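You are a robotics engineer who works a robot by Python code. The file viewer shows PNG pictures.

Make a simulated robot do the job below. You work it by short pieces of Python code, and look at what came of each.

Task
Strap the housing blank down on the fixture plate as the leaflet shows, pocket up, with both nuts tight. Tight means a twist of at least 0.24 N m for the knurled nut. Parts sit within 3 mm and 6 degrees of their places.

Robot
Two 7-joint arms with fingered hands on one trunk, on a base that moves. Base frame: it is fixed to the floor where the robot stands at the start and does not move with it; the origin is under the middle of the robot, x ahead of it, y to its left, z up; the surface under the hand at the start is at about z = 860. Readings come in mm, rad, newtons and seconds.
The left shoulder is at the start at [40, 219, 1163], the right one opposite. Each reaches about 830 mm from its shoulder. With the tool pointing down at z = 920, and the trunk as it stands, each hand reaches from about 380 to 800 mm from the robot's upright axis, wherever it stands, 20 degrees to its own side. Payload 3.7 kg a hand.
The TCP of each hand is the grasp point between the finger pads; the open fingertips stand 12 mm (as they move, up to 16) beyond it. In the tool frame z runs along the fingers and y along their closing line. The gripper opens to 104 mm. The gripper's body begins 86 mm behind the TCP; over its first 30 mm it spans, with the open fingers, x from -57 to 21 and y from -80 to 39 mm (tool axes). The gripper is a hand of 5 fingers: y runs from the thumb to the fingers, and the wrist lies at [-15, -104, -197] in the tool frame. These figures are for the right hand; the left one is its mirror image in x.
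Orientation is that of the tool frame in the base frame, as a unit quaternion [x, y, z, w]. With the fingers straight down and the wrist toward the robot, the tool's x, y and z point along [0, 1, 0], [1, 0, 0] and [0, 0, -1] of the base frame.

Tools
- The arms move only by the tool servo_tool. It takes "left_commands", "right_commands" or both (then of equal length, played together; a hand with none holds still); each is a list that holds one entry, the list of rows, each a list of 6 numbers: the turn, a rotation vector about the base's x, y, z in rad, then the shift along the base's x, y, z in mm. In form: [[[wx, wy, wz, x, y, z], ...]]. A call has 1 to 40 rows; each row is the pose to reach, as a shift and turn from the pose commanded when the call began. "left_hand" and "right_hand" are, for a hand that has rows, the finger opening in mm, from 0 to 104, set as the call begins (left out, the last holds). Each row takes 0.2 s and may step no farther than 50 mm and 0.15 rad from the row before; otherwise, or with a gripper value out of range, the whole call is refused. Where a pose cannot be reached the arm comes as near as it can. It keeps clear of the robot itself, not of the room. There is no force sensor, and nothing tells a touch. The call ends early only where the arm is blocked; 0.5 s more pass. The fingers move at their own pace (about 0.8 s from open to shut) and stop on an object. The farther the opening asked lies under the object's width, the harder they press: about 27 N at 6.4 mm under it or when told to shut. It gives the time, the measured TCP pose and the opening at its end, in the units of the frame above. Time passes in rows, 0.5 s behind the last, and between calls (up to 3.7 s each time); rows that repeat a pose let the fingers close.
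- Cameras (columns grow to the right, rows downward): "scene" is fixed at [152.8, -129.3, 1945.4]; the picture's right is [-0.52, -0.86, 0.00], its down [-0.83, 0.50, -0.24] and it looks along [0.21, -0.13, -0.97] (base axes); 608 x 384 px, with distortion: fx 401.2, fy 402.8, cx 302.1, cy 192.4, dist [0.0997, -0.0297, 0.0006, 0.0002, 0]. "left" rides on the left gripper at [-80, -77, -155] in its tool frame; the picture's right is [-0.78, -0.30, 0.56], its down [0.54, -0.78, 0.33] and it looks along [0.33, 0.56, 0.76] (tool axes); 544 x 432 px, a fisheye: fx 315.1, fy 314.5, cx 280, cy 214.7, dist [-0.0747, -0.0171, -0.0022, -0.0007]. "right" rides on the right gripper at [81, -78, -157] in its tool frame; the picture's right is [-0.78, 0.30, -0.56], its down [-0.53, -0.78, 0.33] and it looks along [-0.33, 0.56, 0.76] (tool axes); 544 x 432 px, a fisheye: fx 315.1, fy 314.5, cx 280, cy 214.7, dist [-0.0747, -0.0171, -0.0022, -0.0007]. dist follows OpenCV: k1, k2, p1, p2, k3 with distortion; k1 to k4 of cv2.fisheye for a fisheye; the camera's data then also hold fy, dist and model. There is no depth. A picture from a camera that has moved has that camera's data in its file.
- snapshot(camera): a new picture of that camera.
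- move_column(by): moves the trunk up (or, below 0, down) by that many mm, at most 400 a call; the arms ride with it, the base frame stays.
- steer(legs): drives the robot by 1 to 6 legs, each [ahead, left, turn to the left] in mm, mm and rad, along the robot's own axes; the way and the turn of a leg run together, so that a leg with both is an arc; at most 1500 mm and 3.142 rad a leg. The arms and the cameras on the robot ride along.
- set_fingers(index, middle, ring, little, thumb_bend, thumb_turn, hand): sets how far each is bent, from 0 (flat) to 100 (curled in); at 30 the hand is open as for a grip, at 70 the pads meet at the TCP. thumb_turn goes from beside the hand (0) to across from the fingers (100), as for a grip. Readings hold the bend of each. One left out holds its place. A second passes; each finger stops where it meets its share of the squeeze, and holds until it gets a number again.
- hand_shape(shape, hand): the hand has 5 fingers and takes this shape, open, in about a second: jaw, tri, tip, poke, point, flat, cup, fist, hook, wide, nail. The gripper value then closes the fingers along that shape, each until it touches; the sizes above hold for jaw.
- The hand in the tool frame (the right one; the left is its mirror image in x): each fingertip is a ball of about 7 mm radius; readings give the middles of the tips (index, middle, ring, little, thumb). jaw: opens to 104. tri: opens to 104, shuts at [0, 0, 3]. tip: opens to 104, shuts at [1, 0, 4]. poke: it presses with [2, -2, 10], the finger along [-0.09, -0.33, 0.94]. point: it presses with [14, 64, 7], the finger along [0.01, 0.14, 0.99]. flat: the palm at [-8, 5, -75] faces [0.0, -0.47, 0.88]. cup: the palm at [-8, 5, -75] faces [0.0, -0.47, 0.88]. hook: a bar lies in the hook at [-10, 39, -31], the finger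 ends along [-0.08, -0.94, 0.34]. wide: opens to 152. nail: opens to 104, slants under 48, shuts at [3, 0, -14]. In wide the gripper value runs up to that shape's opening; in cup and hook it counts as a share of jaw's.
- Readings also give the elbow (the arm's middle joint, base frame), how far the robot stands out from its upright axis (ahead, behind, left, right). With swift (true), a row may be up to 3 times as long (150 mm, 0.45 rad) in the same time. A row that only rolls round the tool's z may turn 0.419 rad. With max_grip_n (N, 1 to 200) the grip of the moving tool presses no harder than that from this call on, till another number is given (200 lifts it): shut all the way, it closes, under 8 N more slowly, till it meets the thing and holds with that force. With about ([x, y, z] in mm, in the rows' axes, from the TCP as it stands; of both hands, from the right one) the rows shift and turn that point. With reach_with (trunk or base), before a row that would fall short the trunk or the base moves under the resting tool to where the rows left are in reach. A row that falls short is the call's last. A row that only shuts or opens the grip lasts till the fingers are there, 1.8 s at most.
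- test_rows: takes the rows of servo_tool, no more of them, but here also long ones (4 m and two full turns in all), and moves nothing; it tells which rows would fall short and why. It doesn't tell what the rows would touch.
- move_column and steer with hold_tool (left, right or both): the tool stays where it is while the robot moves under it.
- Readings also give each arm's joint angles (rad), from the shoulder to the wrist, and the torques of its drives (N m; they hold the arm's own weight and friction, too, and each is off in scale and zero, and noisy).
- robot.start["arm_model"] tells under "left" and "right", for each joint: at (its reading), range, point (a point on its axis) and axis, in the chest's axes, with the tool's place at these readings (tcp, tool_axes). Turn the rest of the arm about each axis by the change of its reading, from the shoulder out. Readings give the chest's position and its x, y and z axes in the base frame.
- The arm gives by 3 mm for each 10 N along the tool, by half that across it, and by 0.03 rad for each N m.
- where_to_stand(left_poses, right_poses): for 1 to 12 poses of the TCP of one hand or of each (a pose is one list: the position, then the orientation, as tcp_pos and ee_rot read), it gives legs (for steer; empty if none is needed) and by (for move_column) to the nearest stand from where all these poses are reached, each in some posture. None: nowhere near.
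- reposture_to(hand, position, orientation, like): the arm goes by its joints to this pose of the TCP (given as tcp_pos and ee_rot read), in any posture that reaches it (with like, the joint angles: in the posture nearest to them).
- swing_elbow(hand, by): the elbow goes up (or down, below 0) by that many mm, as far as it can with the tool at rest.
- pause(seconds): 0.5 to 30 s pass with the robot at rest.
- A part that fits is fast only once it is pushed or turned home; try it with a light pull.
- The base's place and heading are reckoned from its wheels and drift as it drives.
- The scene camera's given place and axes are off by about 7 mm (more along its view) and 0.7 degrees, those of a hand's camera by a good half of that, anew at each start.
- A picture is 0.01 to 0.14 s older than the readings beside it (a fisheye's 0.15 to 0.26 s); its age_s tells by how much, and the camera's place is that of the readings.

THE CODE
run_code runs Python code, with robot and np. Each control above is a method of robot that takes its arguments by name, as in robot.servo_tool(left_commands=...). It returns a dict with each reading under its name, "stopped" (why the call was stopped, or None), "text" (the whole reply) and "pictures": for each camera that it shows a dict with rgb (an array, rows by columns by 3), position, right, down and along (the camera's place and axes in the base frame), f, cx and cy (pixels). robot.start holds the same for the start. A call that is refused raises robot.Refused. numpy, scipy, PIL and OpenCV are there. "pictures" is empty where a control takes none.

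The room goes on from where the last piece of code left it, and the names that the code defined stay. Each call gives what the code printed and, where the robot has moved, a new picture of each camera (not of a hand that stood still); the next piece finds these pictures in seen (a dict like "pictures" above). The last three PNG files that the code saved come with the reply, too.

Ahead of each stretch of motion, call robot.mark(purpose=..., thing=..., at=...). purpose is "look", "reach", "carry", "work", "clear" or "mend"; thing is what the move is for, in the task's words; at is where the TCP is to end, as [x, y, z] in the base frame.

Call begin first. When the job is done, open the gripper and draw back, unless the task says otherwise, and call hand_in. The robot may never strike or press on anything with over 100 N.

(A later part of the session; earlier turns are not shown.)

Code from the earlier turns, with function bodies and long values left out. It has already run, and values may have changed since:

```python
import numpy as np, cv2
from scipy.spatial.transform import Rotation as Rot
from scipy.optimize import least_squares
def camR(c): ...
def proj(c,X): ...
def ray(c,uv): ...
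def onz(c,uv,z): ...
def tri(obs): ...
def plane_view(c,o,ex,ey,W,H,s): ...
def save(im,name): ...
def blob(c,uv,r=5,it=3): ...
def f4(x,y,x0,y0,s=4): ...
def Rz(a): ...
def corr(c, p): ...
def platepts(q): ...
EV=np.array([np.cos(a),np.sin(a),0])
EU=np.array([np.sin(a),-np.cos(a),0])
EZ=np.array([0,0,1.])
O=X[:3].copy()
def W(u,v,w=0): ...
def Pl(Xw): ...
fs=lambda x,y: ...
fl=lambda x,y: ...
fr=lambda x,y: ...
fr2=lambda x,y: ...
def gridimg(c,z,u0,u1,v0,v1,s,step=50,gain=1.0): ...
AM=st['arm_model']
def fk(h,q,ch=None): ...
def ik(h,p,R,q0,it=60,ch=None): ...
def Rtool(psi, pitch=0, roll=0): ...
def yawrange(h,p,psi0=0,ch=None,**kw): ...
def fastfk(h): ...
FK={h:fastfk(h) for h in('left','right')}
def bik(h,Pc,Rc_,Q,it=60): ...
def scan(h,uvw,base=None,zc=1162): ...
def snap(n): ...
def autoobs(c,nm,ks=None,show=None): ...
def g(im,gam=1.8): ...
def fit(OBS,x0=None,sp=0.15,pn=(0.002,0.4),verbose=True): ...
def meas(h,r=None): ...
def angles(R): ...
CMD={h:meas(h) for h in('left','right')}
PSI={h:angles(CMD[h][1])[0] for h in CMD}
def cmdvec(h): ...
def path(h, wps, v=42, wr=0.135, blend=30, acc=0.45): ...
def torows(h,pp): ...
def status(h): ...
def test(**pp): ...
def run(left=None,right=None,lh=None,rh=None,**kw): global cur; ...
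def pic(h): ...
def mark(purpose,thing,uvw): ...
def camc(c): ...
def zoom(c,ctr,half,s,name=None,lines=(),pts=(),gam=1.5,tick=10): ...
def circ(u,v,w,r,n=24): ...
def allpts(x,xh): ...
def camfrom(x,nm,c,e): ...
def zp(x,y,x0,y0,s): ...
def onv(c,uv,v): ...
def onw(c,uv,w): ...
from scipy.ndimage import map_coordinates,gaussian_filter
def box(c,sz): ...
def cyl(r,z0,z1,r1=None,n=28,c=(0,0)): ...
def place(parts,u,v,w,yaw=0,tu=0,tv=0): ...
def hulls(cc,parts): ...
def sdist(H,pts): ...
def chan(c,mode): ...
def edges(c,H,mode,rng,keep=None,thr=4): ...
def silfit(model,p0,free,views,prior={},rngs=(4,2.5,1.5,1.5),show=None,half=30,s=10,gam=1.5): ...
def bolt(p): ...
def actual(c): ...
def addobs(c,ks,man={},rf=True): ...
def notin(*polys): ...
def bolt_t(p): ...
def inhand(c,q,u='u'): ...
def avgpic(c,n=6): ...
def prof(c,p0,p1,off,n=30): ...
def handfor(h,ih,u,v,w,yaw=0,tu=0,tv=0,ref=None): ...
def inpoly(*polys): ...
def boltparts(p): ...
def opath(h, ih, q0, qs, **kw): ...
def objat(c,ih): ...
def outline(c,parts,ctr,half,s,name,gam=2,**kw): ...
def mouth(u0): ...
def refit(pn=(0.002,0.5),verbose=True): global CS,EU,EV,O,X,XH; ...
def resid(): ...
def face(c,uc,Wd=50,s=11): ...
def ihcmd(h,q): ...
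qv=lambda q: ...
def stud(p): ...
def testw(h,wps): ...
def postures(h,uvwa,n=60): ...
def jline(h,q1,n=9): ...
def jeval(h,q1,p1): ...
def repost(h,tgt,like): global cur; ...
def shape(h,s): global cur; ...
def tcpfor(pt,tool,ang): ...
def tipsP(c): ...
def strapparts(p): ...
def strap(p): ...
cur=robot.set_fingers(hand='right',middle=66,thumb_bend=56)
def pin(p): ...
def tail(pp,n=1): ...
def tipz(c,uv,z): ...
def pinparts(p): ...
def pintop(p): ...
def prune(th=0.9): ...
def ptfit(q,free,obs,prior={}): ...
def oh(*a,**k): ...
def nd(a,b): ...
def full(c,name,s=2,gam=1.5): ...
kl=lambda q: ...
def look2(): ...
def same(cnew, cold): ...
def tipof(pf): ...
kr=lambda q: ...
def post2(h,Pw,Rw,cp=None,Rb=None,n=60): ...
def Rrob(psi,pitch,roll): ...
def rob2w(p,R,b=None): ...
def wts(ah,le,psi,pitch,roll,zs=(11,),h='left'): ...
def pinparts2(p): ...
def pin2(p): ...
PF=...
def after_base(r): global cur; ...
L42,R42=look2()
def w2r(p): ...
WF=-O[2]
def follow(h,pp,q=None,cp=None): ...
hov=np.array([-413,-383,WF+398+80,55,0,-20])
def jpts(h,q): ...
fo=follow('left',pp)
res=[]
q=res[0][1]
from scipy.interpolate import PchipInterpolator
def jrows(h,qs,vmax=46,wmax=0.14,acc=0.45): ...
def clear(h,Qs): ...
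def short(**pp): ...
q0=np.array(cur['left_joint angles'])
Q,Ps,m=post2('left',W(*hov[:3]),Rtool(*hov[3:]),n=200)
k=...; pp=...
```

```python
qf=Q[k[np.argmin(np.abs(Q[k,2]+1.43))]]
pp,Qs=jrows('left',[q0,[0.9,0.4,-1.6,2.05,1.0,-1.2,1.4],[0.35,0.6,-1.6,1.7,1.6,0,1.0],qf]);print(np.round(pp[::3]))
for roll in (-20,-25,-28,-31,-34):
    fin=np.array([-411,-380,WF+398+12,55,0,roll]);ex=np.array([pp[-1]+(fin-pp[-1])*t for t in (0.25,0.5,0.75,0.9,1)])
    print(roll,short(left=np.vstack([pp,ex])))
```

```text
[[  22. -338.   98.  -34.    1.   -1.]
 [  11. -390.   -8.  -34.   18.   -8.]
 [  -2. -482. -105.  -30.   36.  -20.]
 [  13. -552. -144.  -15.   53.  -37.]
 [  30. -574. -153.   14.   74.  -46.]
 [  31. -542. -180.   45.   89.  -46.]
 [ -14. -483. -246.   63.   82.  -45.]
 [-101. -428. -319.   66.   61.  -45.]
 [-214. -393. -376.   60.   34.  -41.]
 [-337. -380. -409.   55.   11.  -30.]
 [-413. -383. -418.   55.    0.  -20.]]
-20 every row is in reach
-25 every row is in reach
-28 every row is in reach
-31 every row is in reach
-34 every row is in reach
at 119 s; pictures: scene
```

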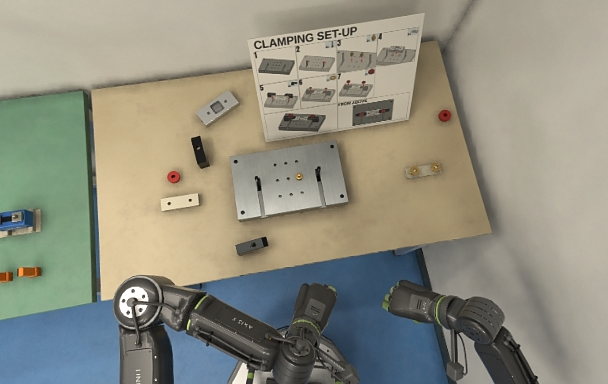

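```python
def optpath(h,Qi,pen,wq=0.55,wr=0.3,wp=110):
    cp=np.array(cur['chest position']);Rb=np.array(cur['chest axes']).T;N=len(Qi);rg=np.array(AM[h]['range']);M=np.c_[EU,EV,EZ];s=-1 if h=='left' else 1
    def res(x):
        Q=np.vstack([Qi[:1],x.reshape(-1,7),Qi[-1:]]);t,R,Ps,As=FK[h](Q)
        pl=lambda P:((P@Rb.T+cp)-O)@M
        pts=dict(tcp=pl(t),cam=pl(t+R@np.array([s*80.,-77,-160])),kn=pl(t+R@np.array([-s*15.,45,-70])),wr=pl(Ps[:,5]),el=pl(Ps[:,3]))
        Rr=Rot.from_matrix(R);dr=(Rr[1:]*Rr[:-1].inv()).as_rotvec();dp=np.diff(t,axis=0);dq=np.diff(Q,axis=0)
        return np.concatenate([dp.ravel()/wp,dr.ravel()/wr,dq.ravel()/wq,np.diff(dp,axis=0).ravel()/wp,np.diff(dr,axis=0).ravel()/wr,
            10*np.maximum(0,np.maximum(rg[:,0]+0.2-Q,Q-rg[:,1]+0.2))[1:-1].ravel(),pen(pts,Q)])
    so=least_squares(res,Qi[1:-1].ravel(),max_nfev=60);print('cost',round(so.cost,1))
    return np.vstack([Qi[:1],so.x.reshape(-1,7),Qi[-1:]])
def pen(p,Q): return np.concatenate([np.maximum(0,p[k][:,1]+335)*(1/(1+np.exp((p[k][:,2]-70)/15)))/15 for k in('tcp','cam','kn','wr')]+[np.maximum(0,p['tcp'][:,0]-25)/20])
Qi=Qs[np.linspace(0,len(Qs)-1,14).astype(int)];Qi[0]=q0;Qi[-1]=qf
Qo=optpath('left',Qi,pen);print(np.round(Qo,2))
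pp,Qs2=jrows('left',Qo);print(len(pp),clear('left',Qs2));print(np.round(pp[::2]))
fin=np.array([-411,-380,WF+398+12,55,0,-30]);ex=np.array([pp[-1]+(fin-pp[-1])*t for t in (0.25,0.5,0.75,0.9,1)])
print(short(left=np.vstack([pp,ex])))
```

```text
cost 7.4
[[ 1.57  0.3  -1.42  2.2   1.   -1.66  1.49]
 [ 1.39  0.42 -1.45  2.28  0.99 -1.52  1.5 ]
 [ 1.21  0.57 -1.5   2.32  0.95 -1.34  1.45]
 [ 1.04  0.77 -1.53  2.3   0.94 -1.11  1.33]
 [ 0.87  0.95 -1.55  2.22  0.97 -0.86  1.18]
 [ 0.72  1.08 -1.56  2.1   1.06 -0.61  1.01]
 [ 0.59  1.16 -1.58  1.96  1.2  -0.37  0.84]
 [ 0.47  1.19 -1.59  1.82  1.39 -0.14  0.67]
 [ 0.36  1.18 -1.6   1.69  1.61  0.06  0.51]
 [ 0.26  1.14 -1.6   1.59  1.84  0.27  0.37]
 [ 0.17  1.07 -1.58  1.51  2.07  0.47  0.25]
 [ 0.1   0.99 -1.55  1.44  2.28  0.66  0.14]
 [ 0.06  0.89 -1.5   1.37  2.48  0.86  0.05]
 [ 0.03  0.77 -1.43  1.28  2.66  1.06 -0.01]]
23 ('vmax', -294, 'umax', 38)
[[  19. -340.   99.  -34.    1.   -1.]
 [  -4. -374.   40.  -35.    9.  -10.]
 [ -43. -405.  -32.  -33.   19.  -20.]
 [ -98. -413. -101.  -26.   27.  -28.]
 [-159. -415. -166.  -16.   32.  -34.]
 [-223. -412. -227.   -4.   34.  -37.]
 [-282. -403. -285.    9.   31.  -36.]
 [-326. -396. -329.   21.   26.  -34.]
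 [-358. -391. -364.   31.   19.  -30.]
 [-384. -388. -391.   41.   11.  -26.]
 [-405. -384. -411.   51.    3.  -22.]
 [-413. -383. -418.   55.    0.  -20.]]
every row is in reach
at 119 s; pictures: scene
```

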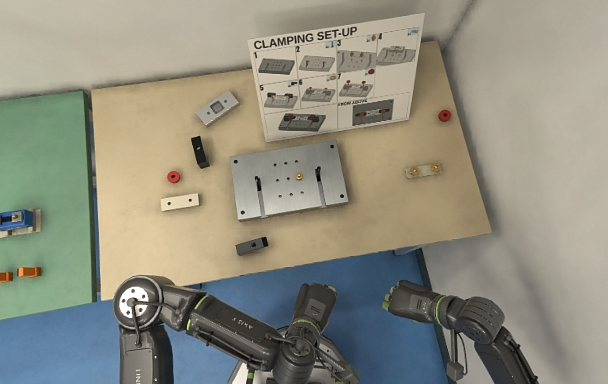

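```python
mark('mend','brass pin on the floor',(-411,-380,WF+12))
DOWN=pp.copy();QDOWN=Qo.copy()
run(left=pp)
print(cur['chest position'],cur['trunk travel left (down, up)'],cur['stands out'])
```

```text
t 125.1 rows 23 stopped None
["left joints allow a turn about the tool's z of: [4.189, -0.349]"]
left at [-413.47 -382.75 -418.23] [ 54.78   0.12 -20.16] err [-0.48  0.28 -0.71] [ 0.06 -0.18 -0.26] gap 35.0 elbow [-511. -541.   22.] q [-0.051, 0.756, -1.285, 1.283, 2.601, 1.019, -0.077]
[-168.0, 85.0, 1160.2] [-398.0, 73.0] [446.0, 346.0, 494.0, 561.0]
at 125 s; pictures: scene, left
```

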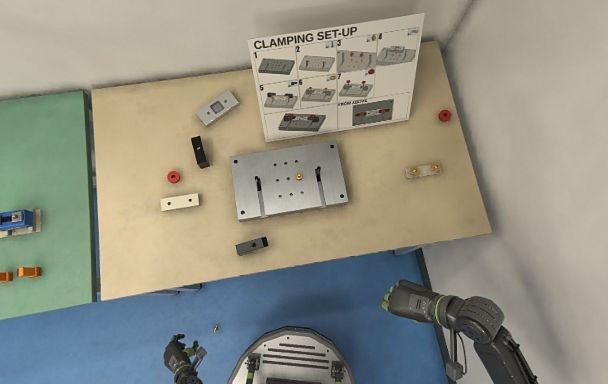

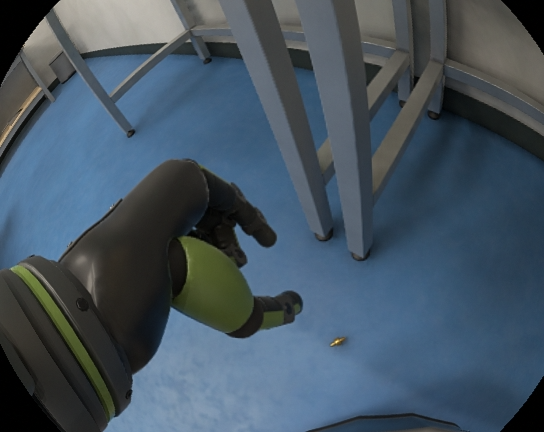

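```python
L43=pic('left');avgpic(L43,4)
after_base(robot.move_column(by=-398))
L44=pic('left');avgpic(L44,8)
full(L44,'l.png')
```

```text
left at [-414.06 -381.48 -814.43] [ 54.78   0.12 -20.16] err [0. 0. 0.] [0. 0. 0.] gap 35.0 elbow [-505. -542. -376.] q [-0.047, 0.75, -1.285, 1.272, 2.601, 1.016, -0.075]
right at [ 200.77 -370.25 -336.73] [63.83  0.    0.  ] err [0. 0. 0.] [0. 0. 0.] gap 30.1 elbow [ 395. -649. -263.] q [0.623, 0.995, -0.4, 2.053, 1.656, -1.506, -0.592]
130.6 None [-165.4, 79.9, -0.622] [445.0, 479.0, 493.0, 561.0] [-168.2, 87.0, 764.7] [0.0, 471.0]
at 131 s; pictures: scene, right, left, l.png
```

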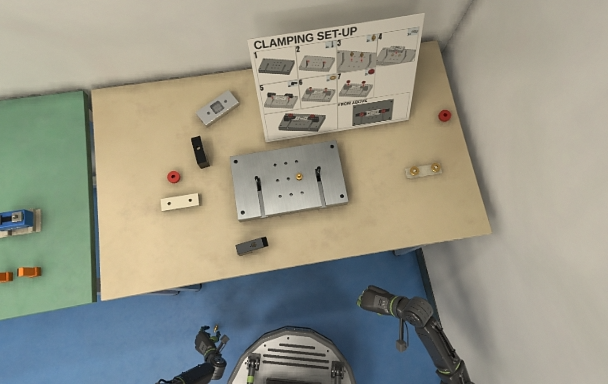

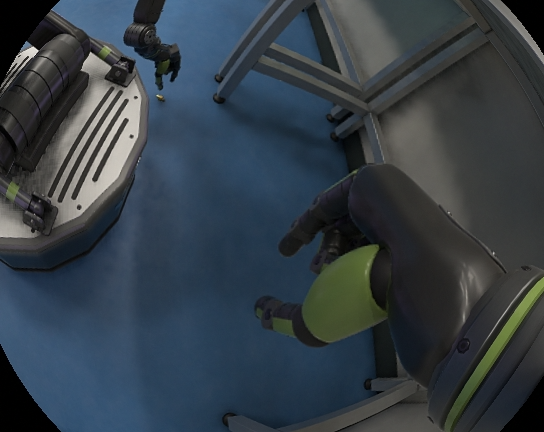

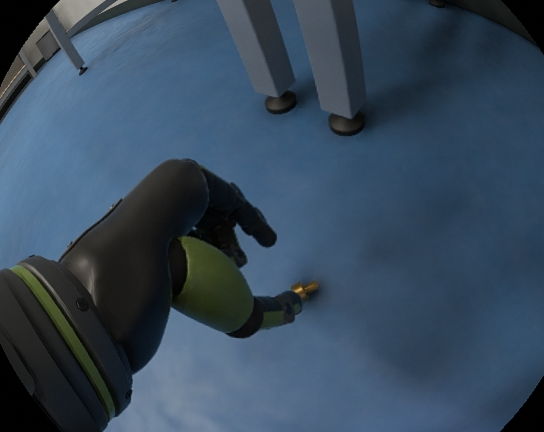

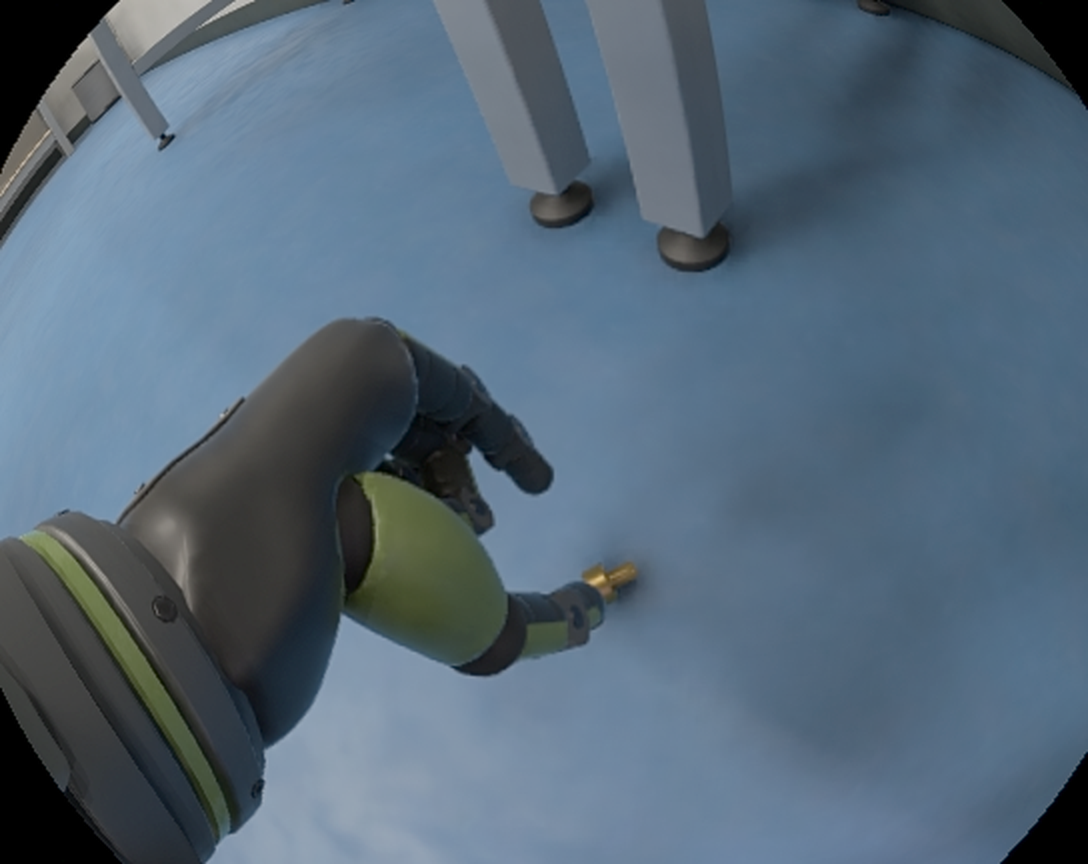

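```python
R44=pic('right');avgpic(R44,8)
def pinfree(p):
    # collar centre u,v,w ; az: heading of the +axis (from v, ccw); el: its elevation
    q=dict(p);parts=[x-[0,0,p['hc']/2] for x in pinparts2(q)]
    az,el=np.radians([p['az'],p['el']]);d=np.array([-np.sin(az)*np.cos(el),np.cos(az)*np.cos(el),np.sin(el)])
    a=np.array([np.cos(az),np.sin(az),0]);b=np.cross(d,a);R=np.c_[a,b,d]
    return [O+(x@R.T+[p['u'],p['v'],p['w']])@np.array([EU,EV,EZ]) for x in parts]
pA=dict(PF);pA.update(u=-411,v=-380,w=WF+8.5,az=-35,el=0,ls=11,hp=11,hc=10,rc=8.5,rp=3.7,rs=3.7)
print(onw(L44,(298.5,291),WF+8.5),onw(L43,(338,342),WF+8.5),onw(R44,(160.5,98),WF+8.5))
ims=[outline(c,pinfree(pA),ct,(22,22),9,None,gam=2) for c,ct in((L44,(300,290)),(L43,(338,342)),(R44,(160,98)))]
save(np.hstack(ims),'z.png')
save(np.hstack([zoom(c,ct,(22,22),9,None,gam=2) for c,ct in((L44,(300,290)),(L43,(338,342)),(R44,(160,98)))]),'z2.png')
```

```text
[-415.37 -377.06 -887.03] [-408.68 -376.46 -887.03] [-412.89 -377.73 -887.03]
at 131 s; pictures: z.png, z2.png
```

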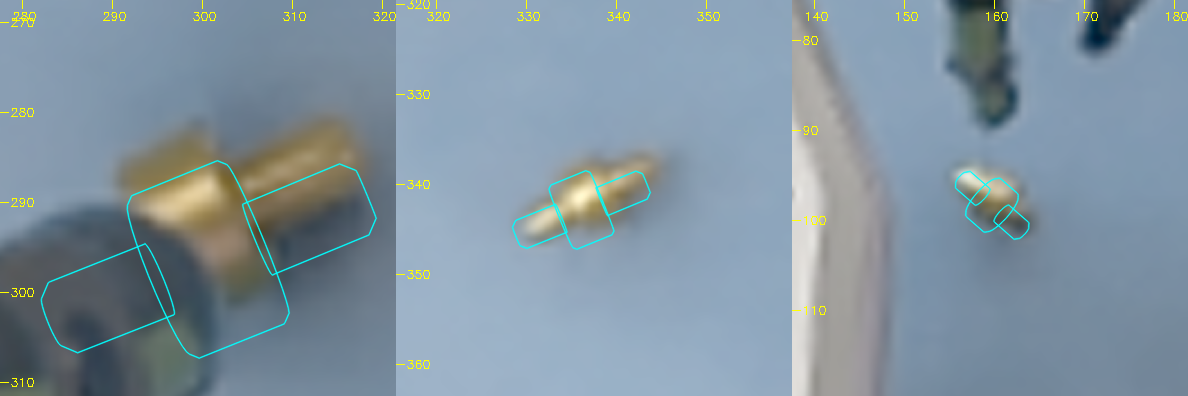

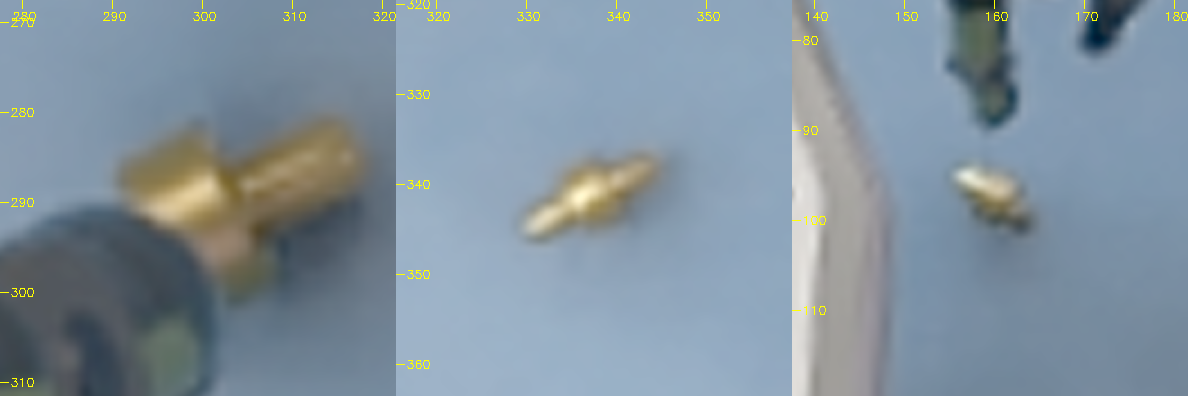

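```python
def axis_img(c,ct,r=9):
    I=c['rgb'].astype(float);b=I[...,0]-I[...,2];x0,y0=ct[0]-r,ct[1]-r;s=b[y0:y0+2*r+1,x0:x0+2*r+1];bg=np.median(s)
    w=np.clip((s-bg)/(np.percentile(s,96)-bg)-0.25,0,0.5);yy,xx=np.mgrid[y0:y0+2*r+1,x0:x0+2*r+1]
    m=np.array([(w*xx).sum(),(w*yy).sum()])/w.sum();d=np.stack([xx-m[0],yy-m[1]],-1);C=np.einsum('ij,ijk,ijl->kl',w,d,d)/w.sum();e,v=np.linalg.eigh(C);return m,v[:,1]
M=np.c_[EU,EV,EZ];ns=[]
for c,ct,r in((L43,(337,341),10),(R44,(160,97),7),(R42,(135,160),6),(L42,(377,414),6)):
    m,d=axis_img(c,ct,r);cc=camc(c);n=np.cross(ray(cc,m+3*d),ray(cc,m-3*d));n=n/np.linalg.norm(n)@M;ns.append(n);print(m,d,n,onw(c,m,WF+8.5))
v=np.linalg.svd(np.array(ns)*np.array([2,1,.7,.7])[:,None])[2][-1];v*=np.sign(v[1]);print('az',np.degrees(np.arctan2(-v[0],v[1])),'el',np.degrees(np.arcsin(v[2])))
pA.update(u=-414.5,v=-376.5)
k44=lambda q:np.hypot(q[:,0]-289,q[:,1]-302.5)>15
pA1=silfit(pinfree,pA,['u','v','az','el','hp','hc','rc','rp'],[(L44,'brass',k44)],prior={'el':15},show='z.png',half=24,s=16,gam=2)
```

```text
[337.37 341.21] [-0.9   0.44] [ 0.85 -0.51 -0.13] [-410.78 -375.72 -887.03]
[160.    97.39] [-0.79 -0.61] [ 0.65 -0.4  -0.65] [-414.91 -379.75 -887.03]
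[135.71 160.2 ] [-0.77 -0.64] [ 0.75 -0.46 -0.48] [-414.48 -379.42 -887.03]
[377.25 414.34] [0.41 0.91] [ 0.8  -0.49 -0.35] [-411.12 -376.94 -887.03]
az -31.080482167774004 el -0.469994714841943
{'u': (-413.99, 0.18), 'v': (-377.73, 0.22), 'az': (-29.85, 2.0), 'el': (-0.26, 5.19), 'hp': (12.46, 0.6), 'hc': (8.76, 0.71), 'rc': (8.63, 0.14), 'rp': (3.61, 0.1)} n [74] med 0.08
at 131 s; pictures: z.png
```

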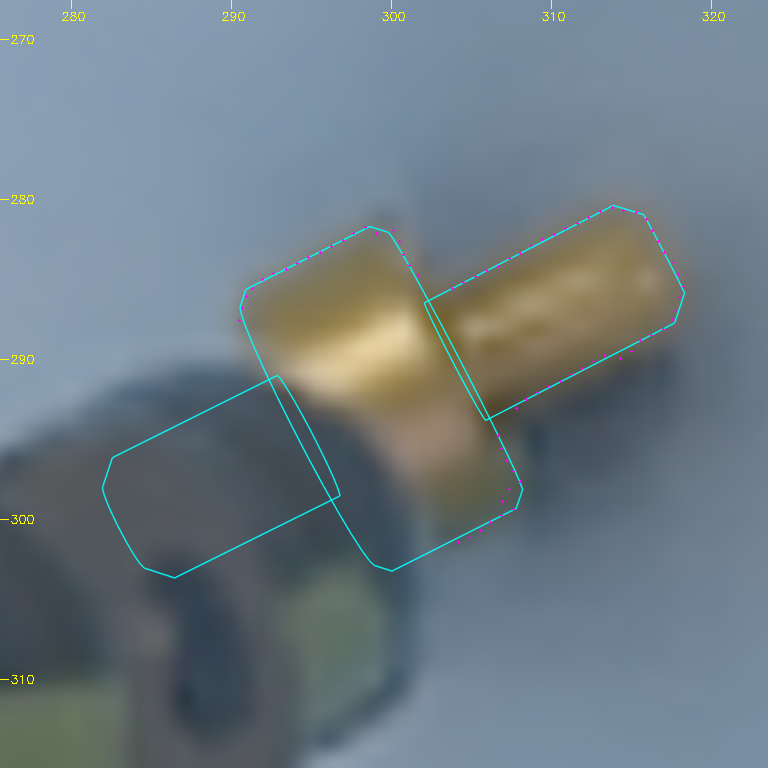

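```python
TP=np.array([-1,-2.2,4.5])
for roll in (-20,-25,-28,-30,-33):
    fin=tcpfor((-414,-377.7,WF+8.6),TP,(59.5,-2,roll));print(roll,np.round(fin,1),short(left=path('left',[fin],v=25)))
```

```text
-20 [-417.  -378.8 -883.    59.5   -2.   -20. ] every row is in reach
-25 [-417.2 -379.1 -883.2   59.5   -2.   -25. ] every row is in reach
-28 [-417.3 -379.3 -883.4   59.5   -2.   -28. ] every row is in reach
-30 [-417.4 -379.4 -883.5   59.5   -2.   -30. ] every row is in reach
-33 [-417.4 -379.5 -883.6   59.5   -2.   -33. ] every row is in reach
at 131 s; pictures: scene
```

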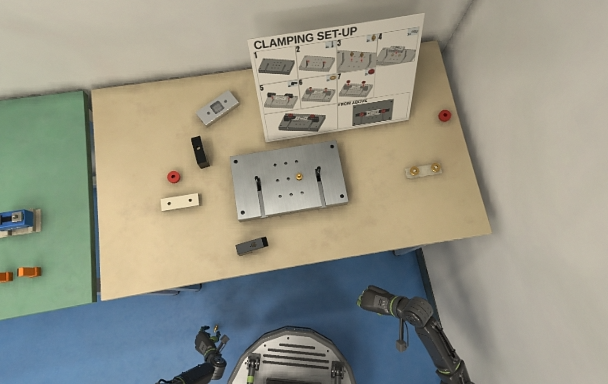

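```python
fin=tcpfor((-414,-377.7,WF+8.6),TP,(59.5,-2,-28))
hv=fin+[0,0,12,0,0,0]
run(left=tail(path('left',[hv],v=22)))
L45=pic('left');avgpic(L45,10);print(L45['tips'],cur['chest position'])
outline(L45,pinfree(pA1),(280,272),(48,40),10,'z.png',gam=2)
```

```text
t 132.5 rows 6 stopped None
["left joints allow a turn about the tool's z of: [0.524, -0.698]"]
left at [-415.95 -379.31 -872.43] [ 59.4  -2.2 -28. ] err [ 1.34 -0.03 -1.07] [ 0.09  0.15 -0.  ] gap 35.0 elbow [-430. -556. -424.] q [-0.026, 0.459, -1.269, 0.721, 2.335, 0.892, 0.325]
[[ -0.1  24.7   3.5]
 [  9.6  -3.1 -47.1]
 [ 25.8  -7.  -55.6]
 [ 36.7  -9.1 -62. ]
 [  0.5 -25.2   2.5]] [-168.4, 86.8, 764.6]
z.png [232 232] 10
at 133 s; pictures: scene, left, z.png
```

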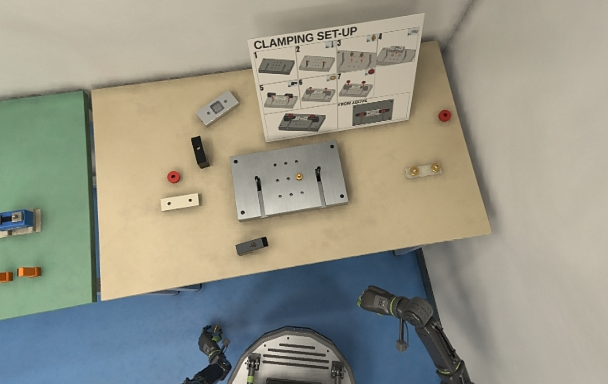

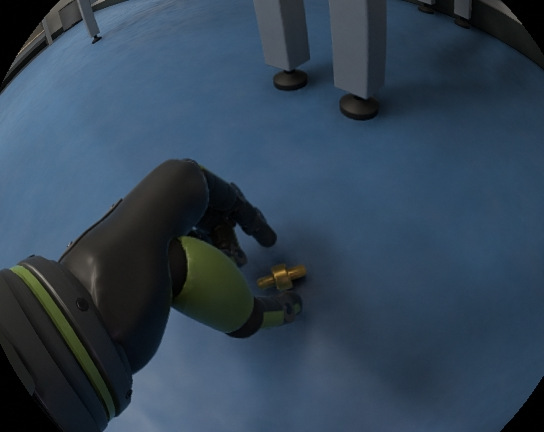

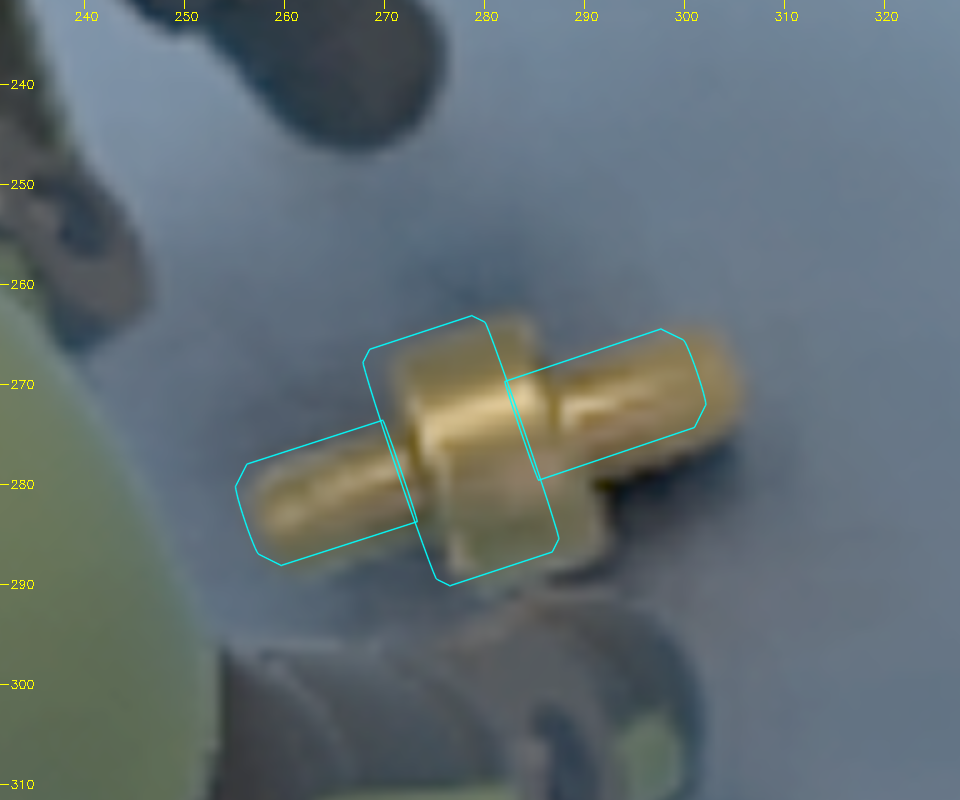

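```python
pA2=dict(pA1);pA2.update(u=-412.5,v=-375.5,ls=12,cp=1.2,cs=1.2)
for mode in('brass','grey'):
    if mode=='grey':
        _c=chan
        chan=lambda c,mode:(c['rgb'].astype(float)[...,2]-c['rgb'].astype(float)[...,0]) if mode=='grey' else _c(c,mode)
    pA2=silfit(pinfree,pA2,['u','v','az','hp','hc','ls','rc','rp','rs','cp','cs'],[(L45,mode)],prior={'cp':1,'cs':1},show='z.png',half=30,s=16,gam=2)
chan=_c
pA3=silfit(pinfree,pA2,['u','v','w','az'],[(L45,'brass'),(L44,'brass',k44)])
zoom(L45,(282,277),(30,22),16,'z2.png',gam=2.2)
for cc,uv in((L43,(359,256)),(L44,(346.5,123)),(L45,(359,106))):print(onw(cc,uv,WF+8))
```

```text
{'u': (-412.18, 0.07), 'v': (-376.28, 0.1), 'az': (-28.8, 0.29), 'hp': (12.21, 0.25), 'hc': (9.58, 0.22), 'ls': (12.04, 0.23), 'rc': (8.25, 0.11), 'rp': (3.48, 0.08), 'rs': (3.26, 0.08), 'cp': (1.18, 0.35), 'cs': (1.33, 0.35)} n [155] med 0.19
{'u': (-412.12, 0.07), 'v': (-376.26, 0.1), 'az': (-29.39, 0.3), 'hp': (11.98, 0.23), 'hc': (9.94, 0.21), 'ls': (11.83, 0.23), 'rc': (8.49, 0.1), 'rp': (3.68, 0.08), 'rs': (3.41, 0.1), 'cp': (1.38, 0.31), 'cs': (1.31, 0.31)} n [163] med 0.2
{'u': (-413.89, 0.33), 'v': (-375.27, 0.21), 'w': (-891.28, 0.87), 'az': (-28.67, 0.32)} n [154, 47] med 0.29
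z2.png x0,y0,s 252 255 16
[-473.95 -190.52 -887.53]
[-477.11 -187.61 -887.53]
[-476.78 -184.56 -887.53]
at 133 s; pictures: z.png, z2.png
```

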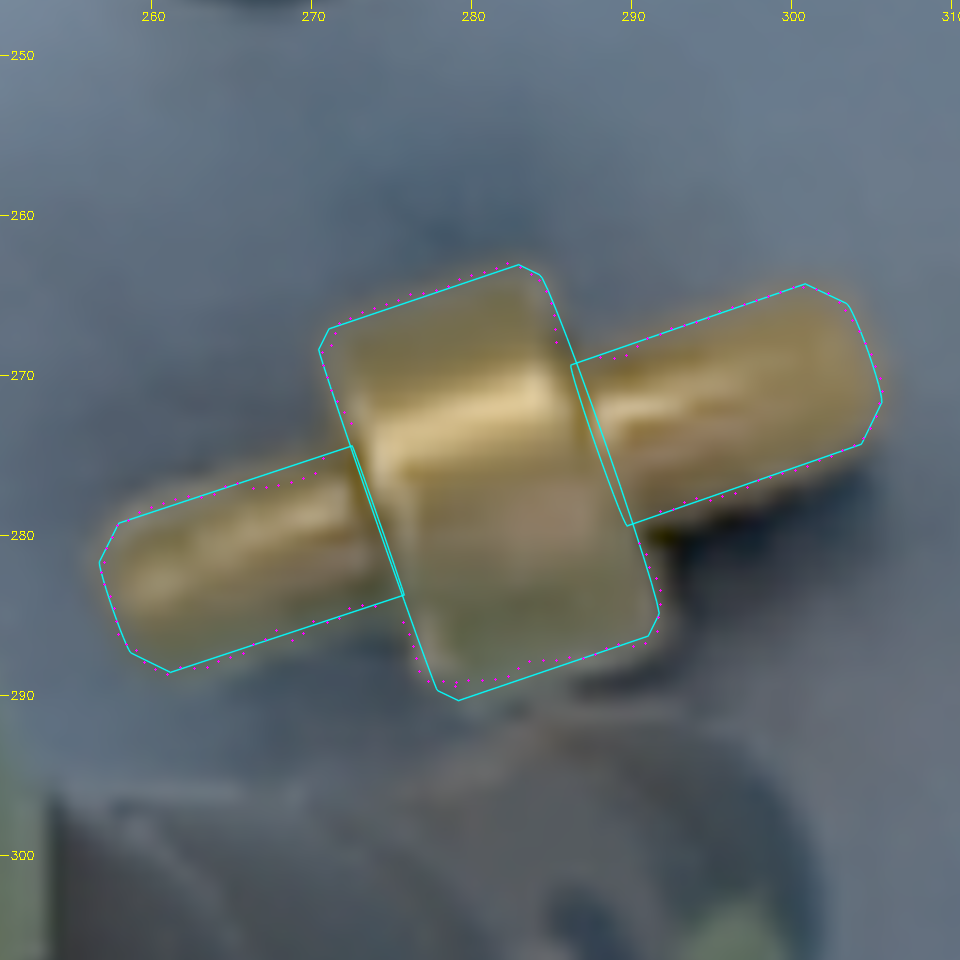

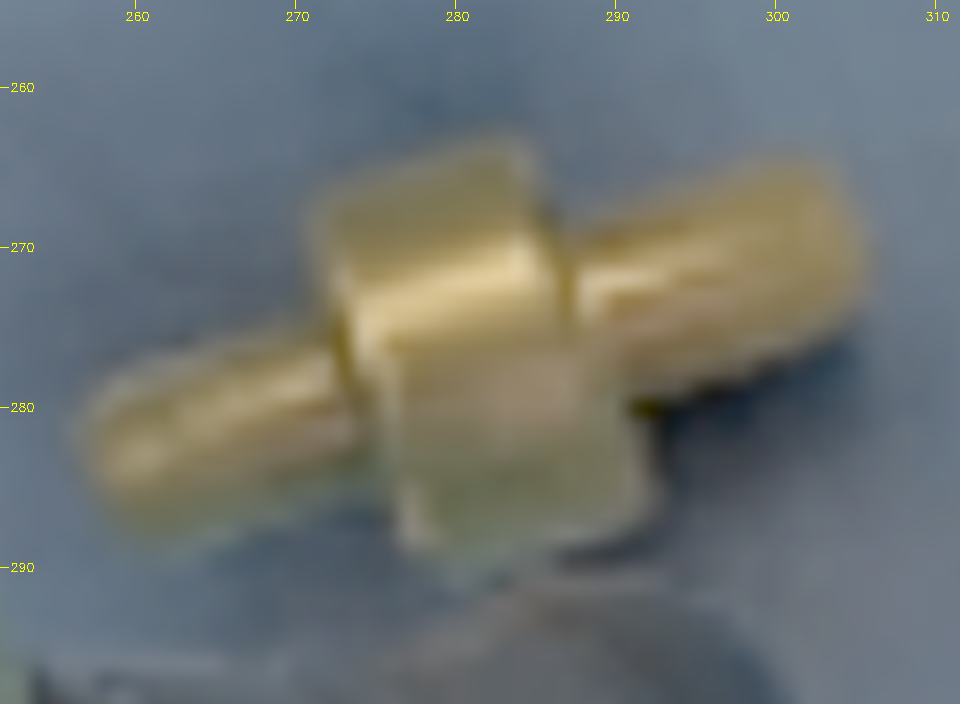

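```python
R45=pic('right');avgpic(R45,14)
def sphere(c,r,n=60):
    i=np.arange(n)+.5;ph=np.arccos(1-2*i/n);th=np.pi*(1+5**.5)*i
    return c+r*np.c_[np.cos(th)*np.sin(ph),np.sin(th)*np.sin(ph),np.cos(ph)]
from scipy.ndimage import map_coordinates
# fingertip ball centres from the left picture
def ballfit(c,uv0,r0,keep):
    I=gaussian_filter(c['rgb'].astype(float).mean(2),0.5);uv=np.array(uv0,float);r=r0
    for it in range(3):
        P=[]
        for a in np.radians(keep):
            d=np.array([np.cos(a),np.sin(a)]);ts=np.arange(r-3,r+3,0.1);q=uv+ts[:,None]*d;pr=map_coordinates(I,[q[:,1],q[:,0]],order=3);gr=pr[10:]-pr[:-10];P.append(uv+ts[5:-5][np.abs(gr).argmax()]*d)
        P=np.array(P);so=least_squares(lambda x:np.linalg.norm(P-x[:2],axis=1)-x[2],[*uv,r],loss='cauchy',f_scale=.3);uv,r=so.x[:2],so.x[2]
    return uv,r
bi,ri=ballfit(L45,(266,236.5),10.3,np.arange(-30,125,8));bt,rt=ballfit(L45,(289,304),13,np.arange(-100,50,8));print(bi,ri,bt,rt)
ti,tt=tipz(L45,bi,3.5),tipz(L45,bt,2.5);print(ti,tt)
BI,BT=L45['tcp']+L45['Rt']@ti,L45['tcp']+L45['Rt']@tt;print(Pl(BI),Pl(BT))
outline(R45,pinfree(pA2)+[sphere(BI,6.6),sphere(BT,7.5)],(160,92),(20,20),22,'z.png',gam=2.2)
zoom(R45,(160,92),(20,20),22,'z2.png',gam=2.2)
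I=L45['rgb'].astype(float);d=np.array([0.947,-0.32]);n=np.array([0.32,0.947]);ts=np.arange(-9,9.1,1)
for ct in((265,281.5),(296.5,271.2)):
    pr=np.mean([[map_coordinates(I[...,k],[ct[1]+s*d[1]+ts*n[1],ct[0]+s*d[0]+ts*n[0]],order=3) for k in range(3)] for s in range(-4,5)],0)
    print(np.round(pr).astype(int))
```

```text
[266.75 237.28] 9.588449261213345 [286.88 304.65] 15.219032964571023
[-2.75 23.48  3.5 ] [ -1.03 -26.84   2.5 ]
[-434.41 -364.16 -873.44] [-391.64 -390.7  -875.06]
z.png [140  72] 22
z2.png x0,y0,s 140 72 22
[[26 26 25 30 48 57 62 78 90 81 64 55 46 38 35 34 26 20 21]
 [34 33 31 34 48 52 53 65 75 66 52 46 42 38 40 42 35 29 30]
 [44 43 39 37 43 37 28 34 42 35 28 27 26 24 30 38 39 38 39]]
[[ 37  37  39  47  59  66  75  93 103  89  81  77  65  55  50  33  11   4   5]
 [ 47  47  47  49  53  54  58  72  81  68  60  58  50  43  42  29  11   6   9]
 [ 60  59  55  50  41  30  25  35  42  33  31  32  25  22  26  22  11  10  14]]
at 133 s; pictures: z.png, z2.png
```

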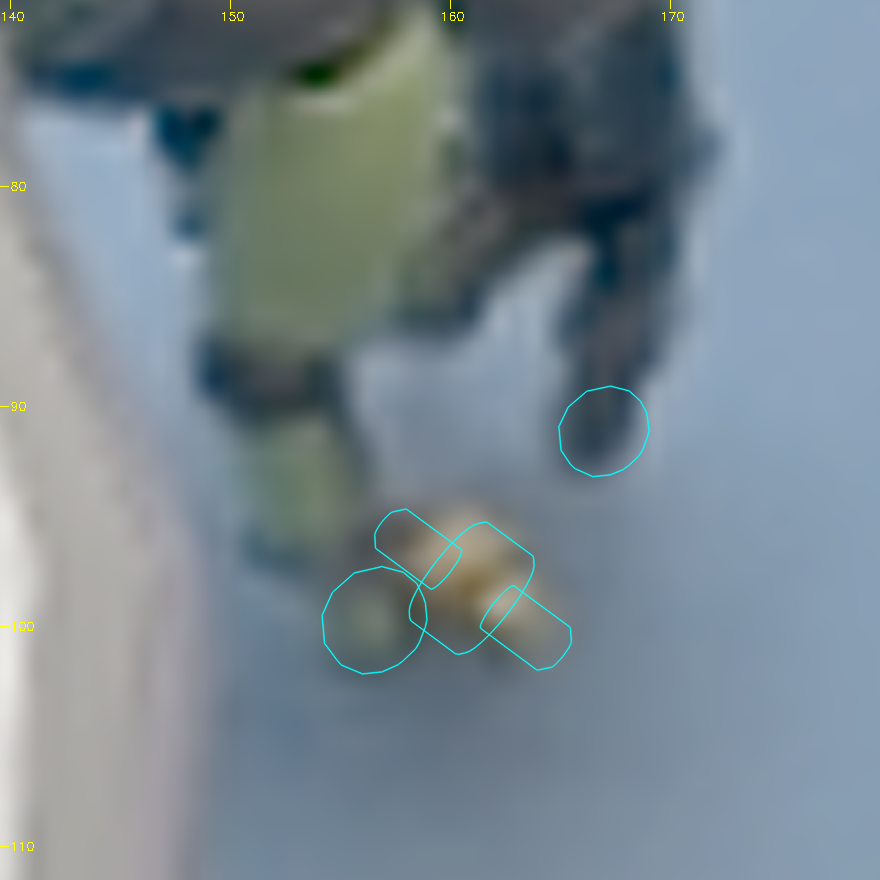

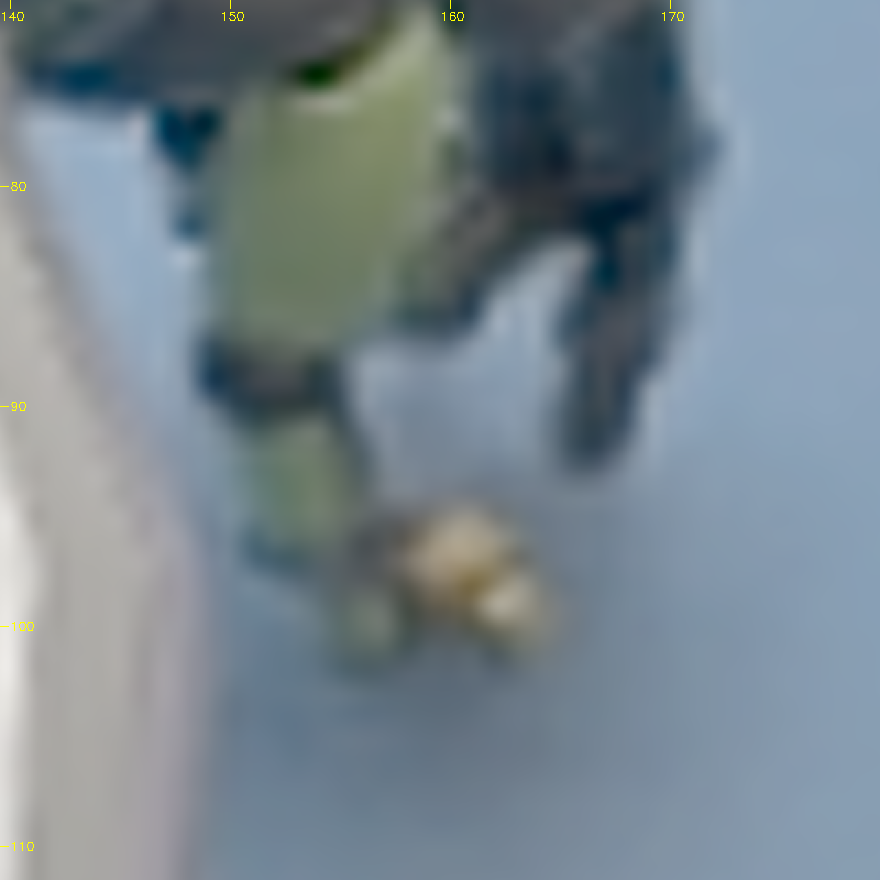

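```python
TP=np.array([-1.8,-1.8,3.9])
fin=tcpfor((-412.15,-376.3,WF+9.0),TP,(60.8,-2,-33))
err=np.r_[Pl(L45['tcp'])-cmdvec('left')[:3],0,0,0];tg=fin-err;print(fin,tg)
pp=tail(path('left',[tg],v=8));print(short(left=pp))
run(left=pp,lh=29)
L46=pic('left');avgpic(L46,8);print(L46['tips'],cur['chest position'])
pA4=silfit(pinfree,pA2,['u','v','az'],[(L46,'brass')],show='z.png',half=40,s=12,gam=2.2)
print('pin in tool',L46['Rt'].T@(W(pA4['u'],pA4['v'],pA4['w'])-L46['tcp']))
```

```text
[-415.39 -378.69 -884.19   60.8    -2.    -33.  ] [-416.73 -378.66 -883.12   60.8    -2.    -33.  ]
every row is in reach
t 133.7 rows 5 stopped None
["left joints allow a turn about the tool's z of: [0.0, -0.698]"]
left at [-416.75 -379.18 -881.73] [ 61.11  -1.96 -33.17] err [-0.02 -0.52  1.39] [ 0.13 -0.11  0.28] gap 29.9 elbow [-395. -557. -439.] q [0.002, 0.339, -1.333, 0.45, 2.206, 0.857, 0.613]
[[  0.   21.3   4.8]
 [  7.3  -4.  -47.7]
 [ 25.8  -7.  -55.6]
 [ 36.4  -7.9 -62.5]
 [ -0.6 -20.6   1.9]] [-169.8, 85.0, 762.7]
{'u': (-412.35, 0.07), 'v': (-376.48, 0.09), 'az': (-28.85, 0.38)} n [141] med 0.32
pin in tool [-0.86 -2.78  6.8 ]
at 134 s; pictures: scene, left, z.png
```

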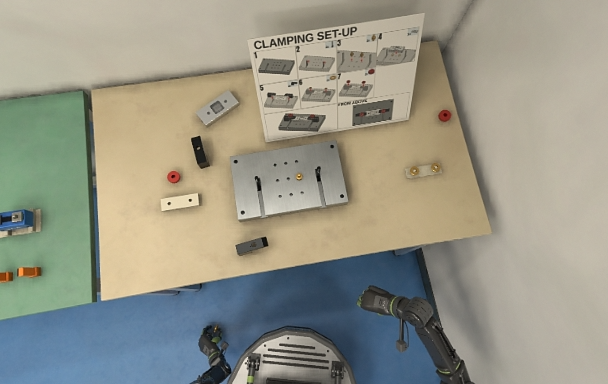

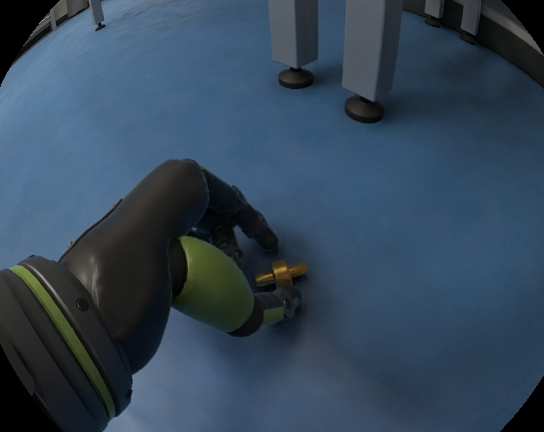

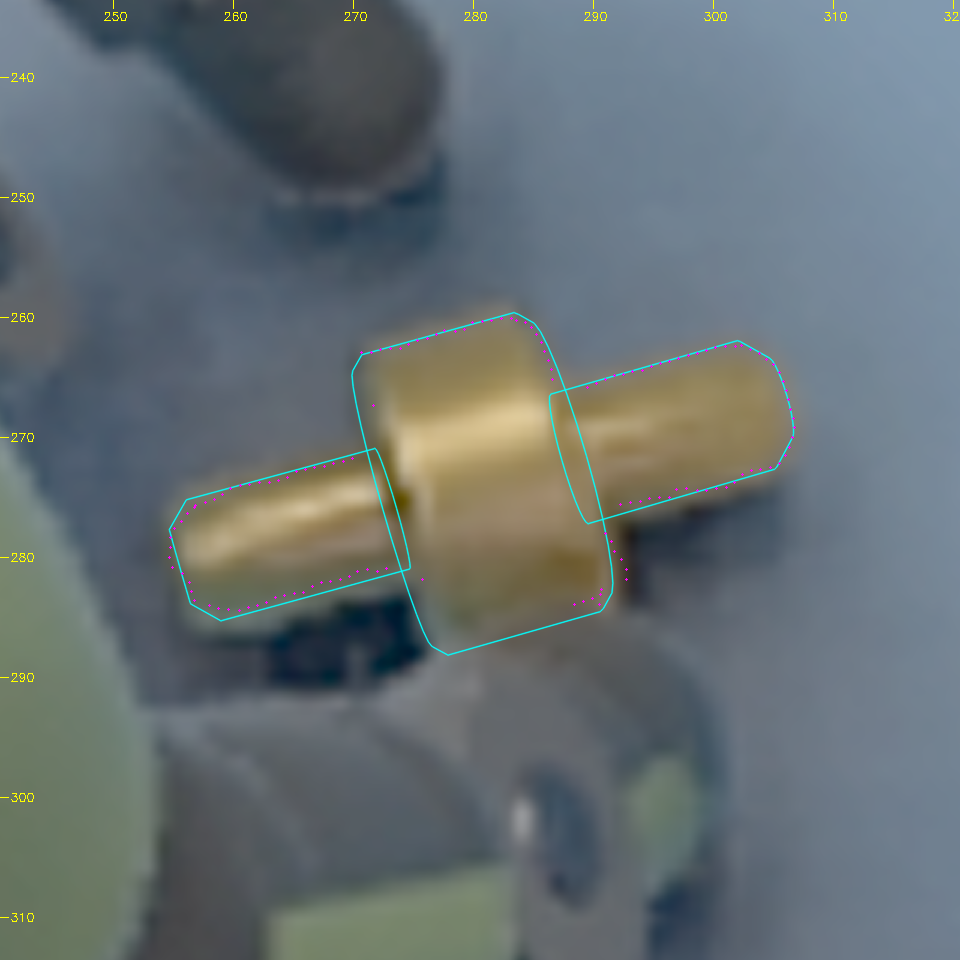

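```python
c0=cmdvec('left');tg=c0+[0.8,0.3,-2.2,0,0,0]
print(cur['left_joint torques'])
run(left=[tg,tg])
L47=pic('left');avgpic(L47,8);print(L47['tips'],cur['chest position'],cur['left_joint torques'])
R47=pic('right');avgpic(R47,12)
pA5=silfit(pinfree,pA4,['u','v','az'],[(L47,'brass')],show='z.png',half=40,s=12,gam=2.2)
print('pin in tool',L47['Rt'].T@(W(pA5['u'],pA5['v'],pA5['w'])-L47['tcp']))
bi,ri=ballfit(L47,(268.5,240),9.8,np.arange(-50,20,6).tolist()+np.arange(100,150,8).tolist());ti=tipz(L47,bi,4.);print(bi,ri,ti)
BI=L47['tcp']+L47['Rt']@ti;BT=L47['tcp']+L47['Rt']@[-1.5,-22.5,2.5];print(Pl(BI)[2]-WF,Pl(BT)[2]-WF)
outline(R47,pinfree(pA5)+[sphere(BI,6.6),sphere(BT,7.5)],(160,96),(16,16),22,'z2.png',gam=2.2);
```

```text
[1.11, 3.39, -0.16, 0.41, -0.04, 0.06, -0.39]
t 134.6 rows 2 stopped None
["left joints allow a turn about the tool's z of: [0.0, -0.698]"]
left at [-419.44 -379.99 -883.03] [ 61.23  -1.55 -33.21] err [-3.5  -1.63  2.29] [ 0.   -0.44  0.18] gap 27.9 elbow [-395. -557. -439.] q [0.002, 0.342, -1.337, 0.447, 2.201, 0.852, 0.625]
[[  0.   21.3   4.8]
 [  7.3  -4.  -47.7]
 [ 25.8  -7.  -55.6]
 [ 36.4  -7.9 -62.5]
 [ -2.3 -21.8   2.5]] [-169.0, 85.0, 763.4] [1.18, 1.95, -0.52, 0.73, -0.08, -1.77, -0.72]
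{'u': (-413.94, 0.08), 'v': (-376.16, 0.09), 'az': (-29.38, 0.41)} n [152] med 0.32
pin in tool [-2.83 -3.16  6.55]
[268.63 240.3 ] 9.149999237892423 [-2.46 22.01  4.  ]
10.999016440174273 10.722917584795141
z2.png [144  80] 22
at 135 s; pictures: scene, z.png, z2.png
```

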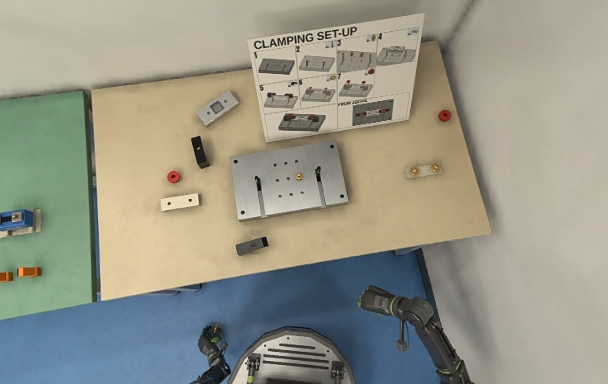

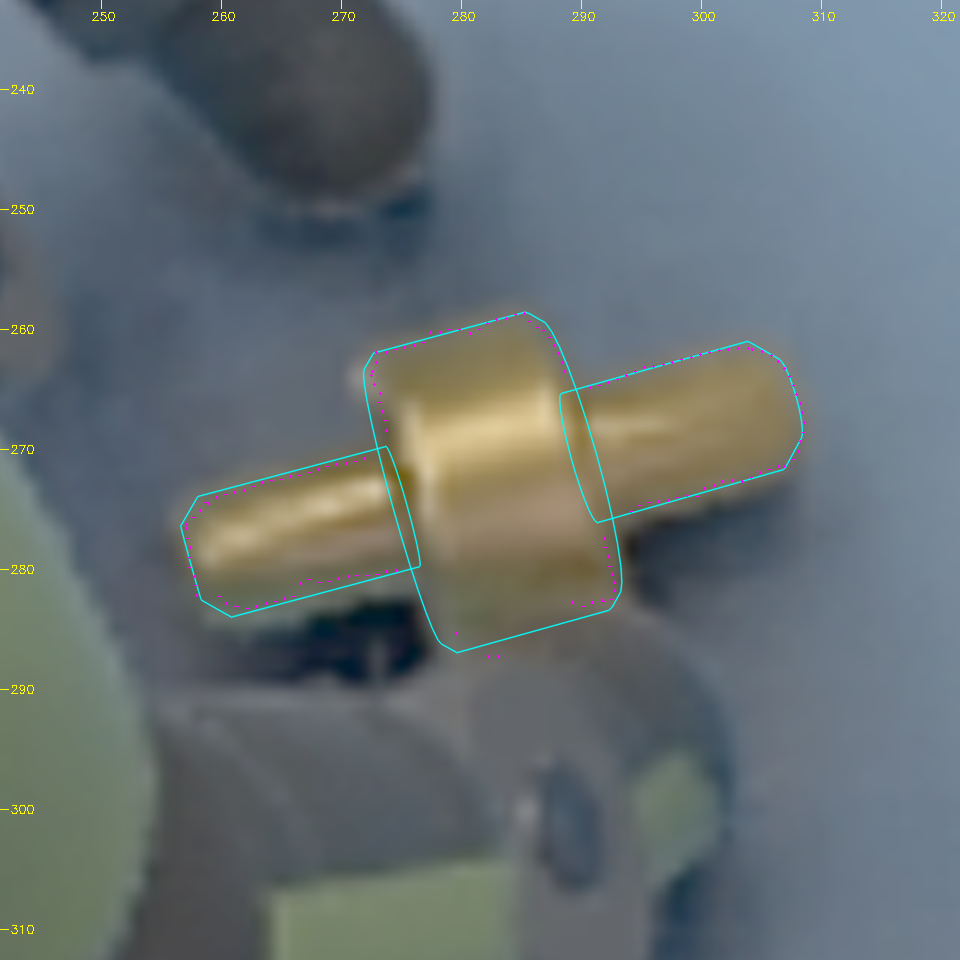

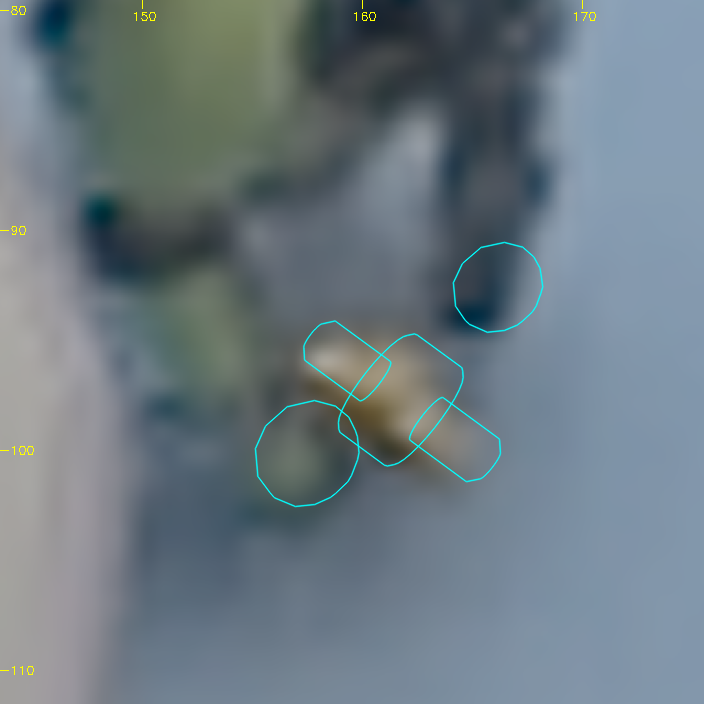

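```python
ims=[zoom(c,ct,(70,45),4,gam=2.4,tick=20) for c,ct in((L43,(341,246)),(L44,(313,112)),(L45,(325,93)),(L47,(330,95)))]
save(np.vstack([np.hstack(ims[:2]),np.hstack(ims[2:])]),'z.png')
save(np.hstack([zoom(c,(275,272),(42,45),6,gam=2.6) for c in(L45,L46,L47)]),'z2.png')
```

```text
at 135 s; pictures: z.png, z2.png
```

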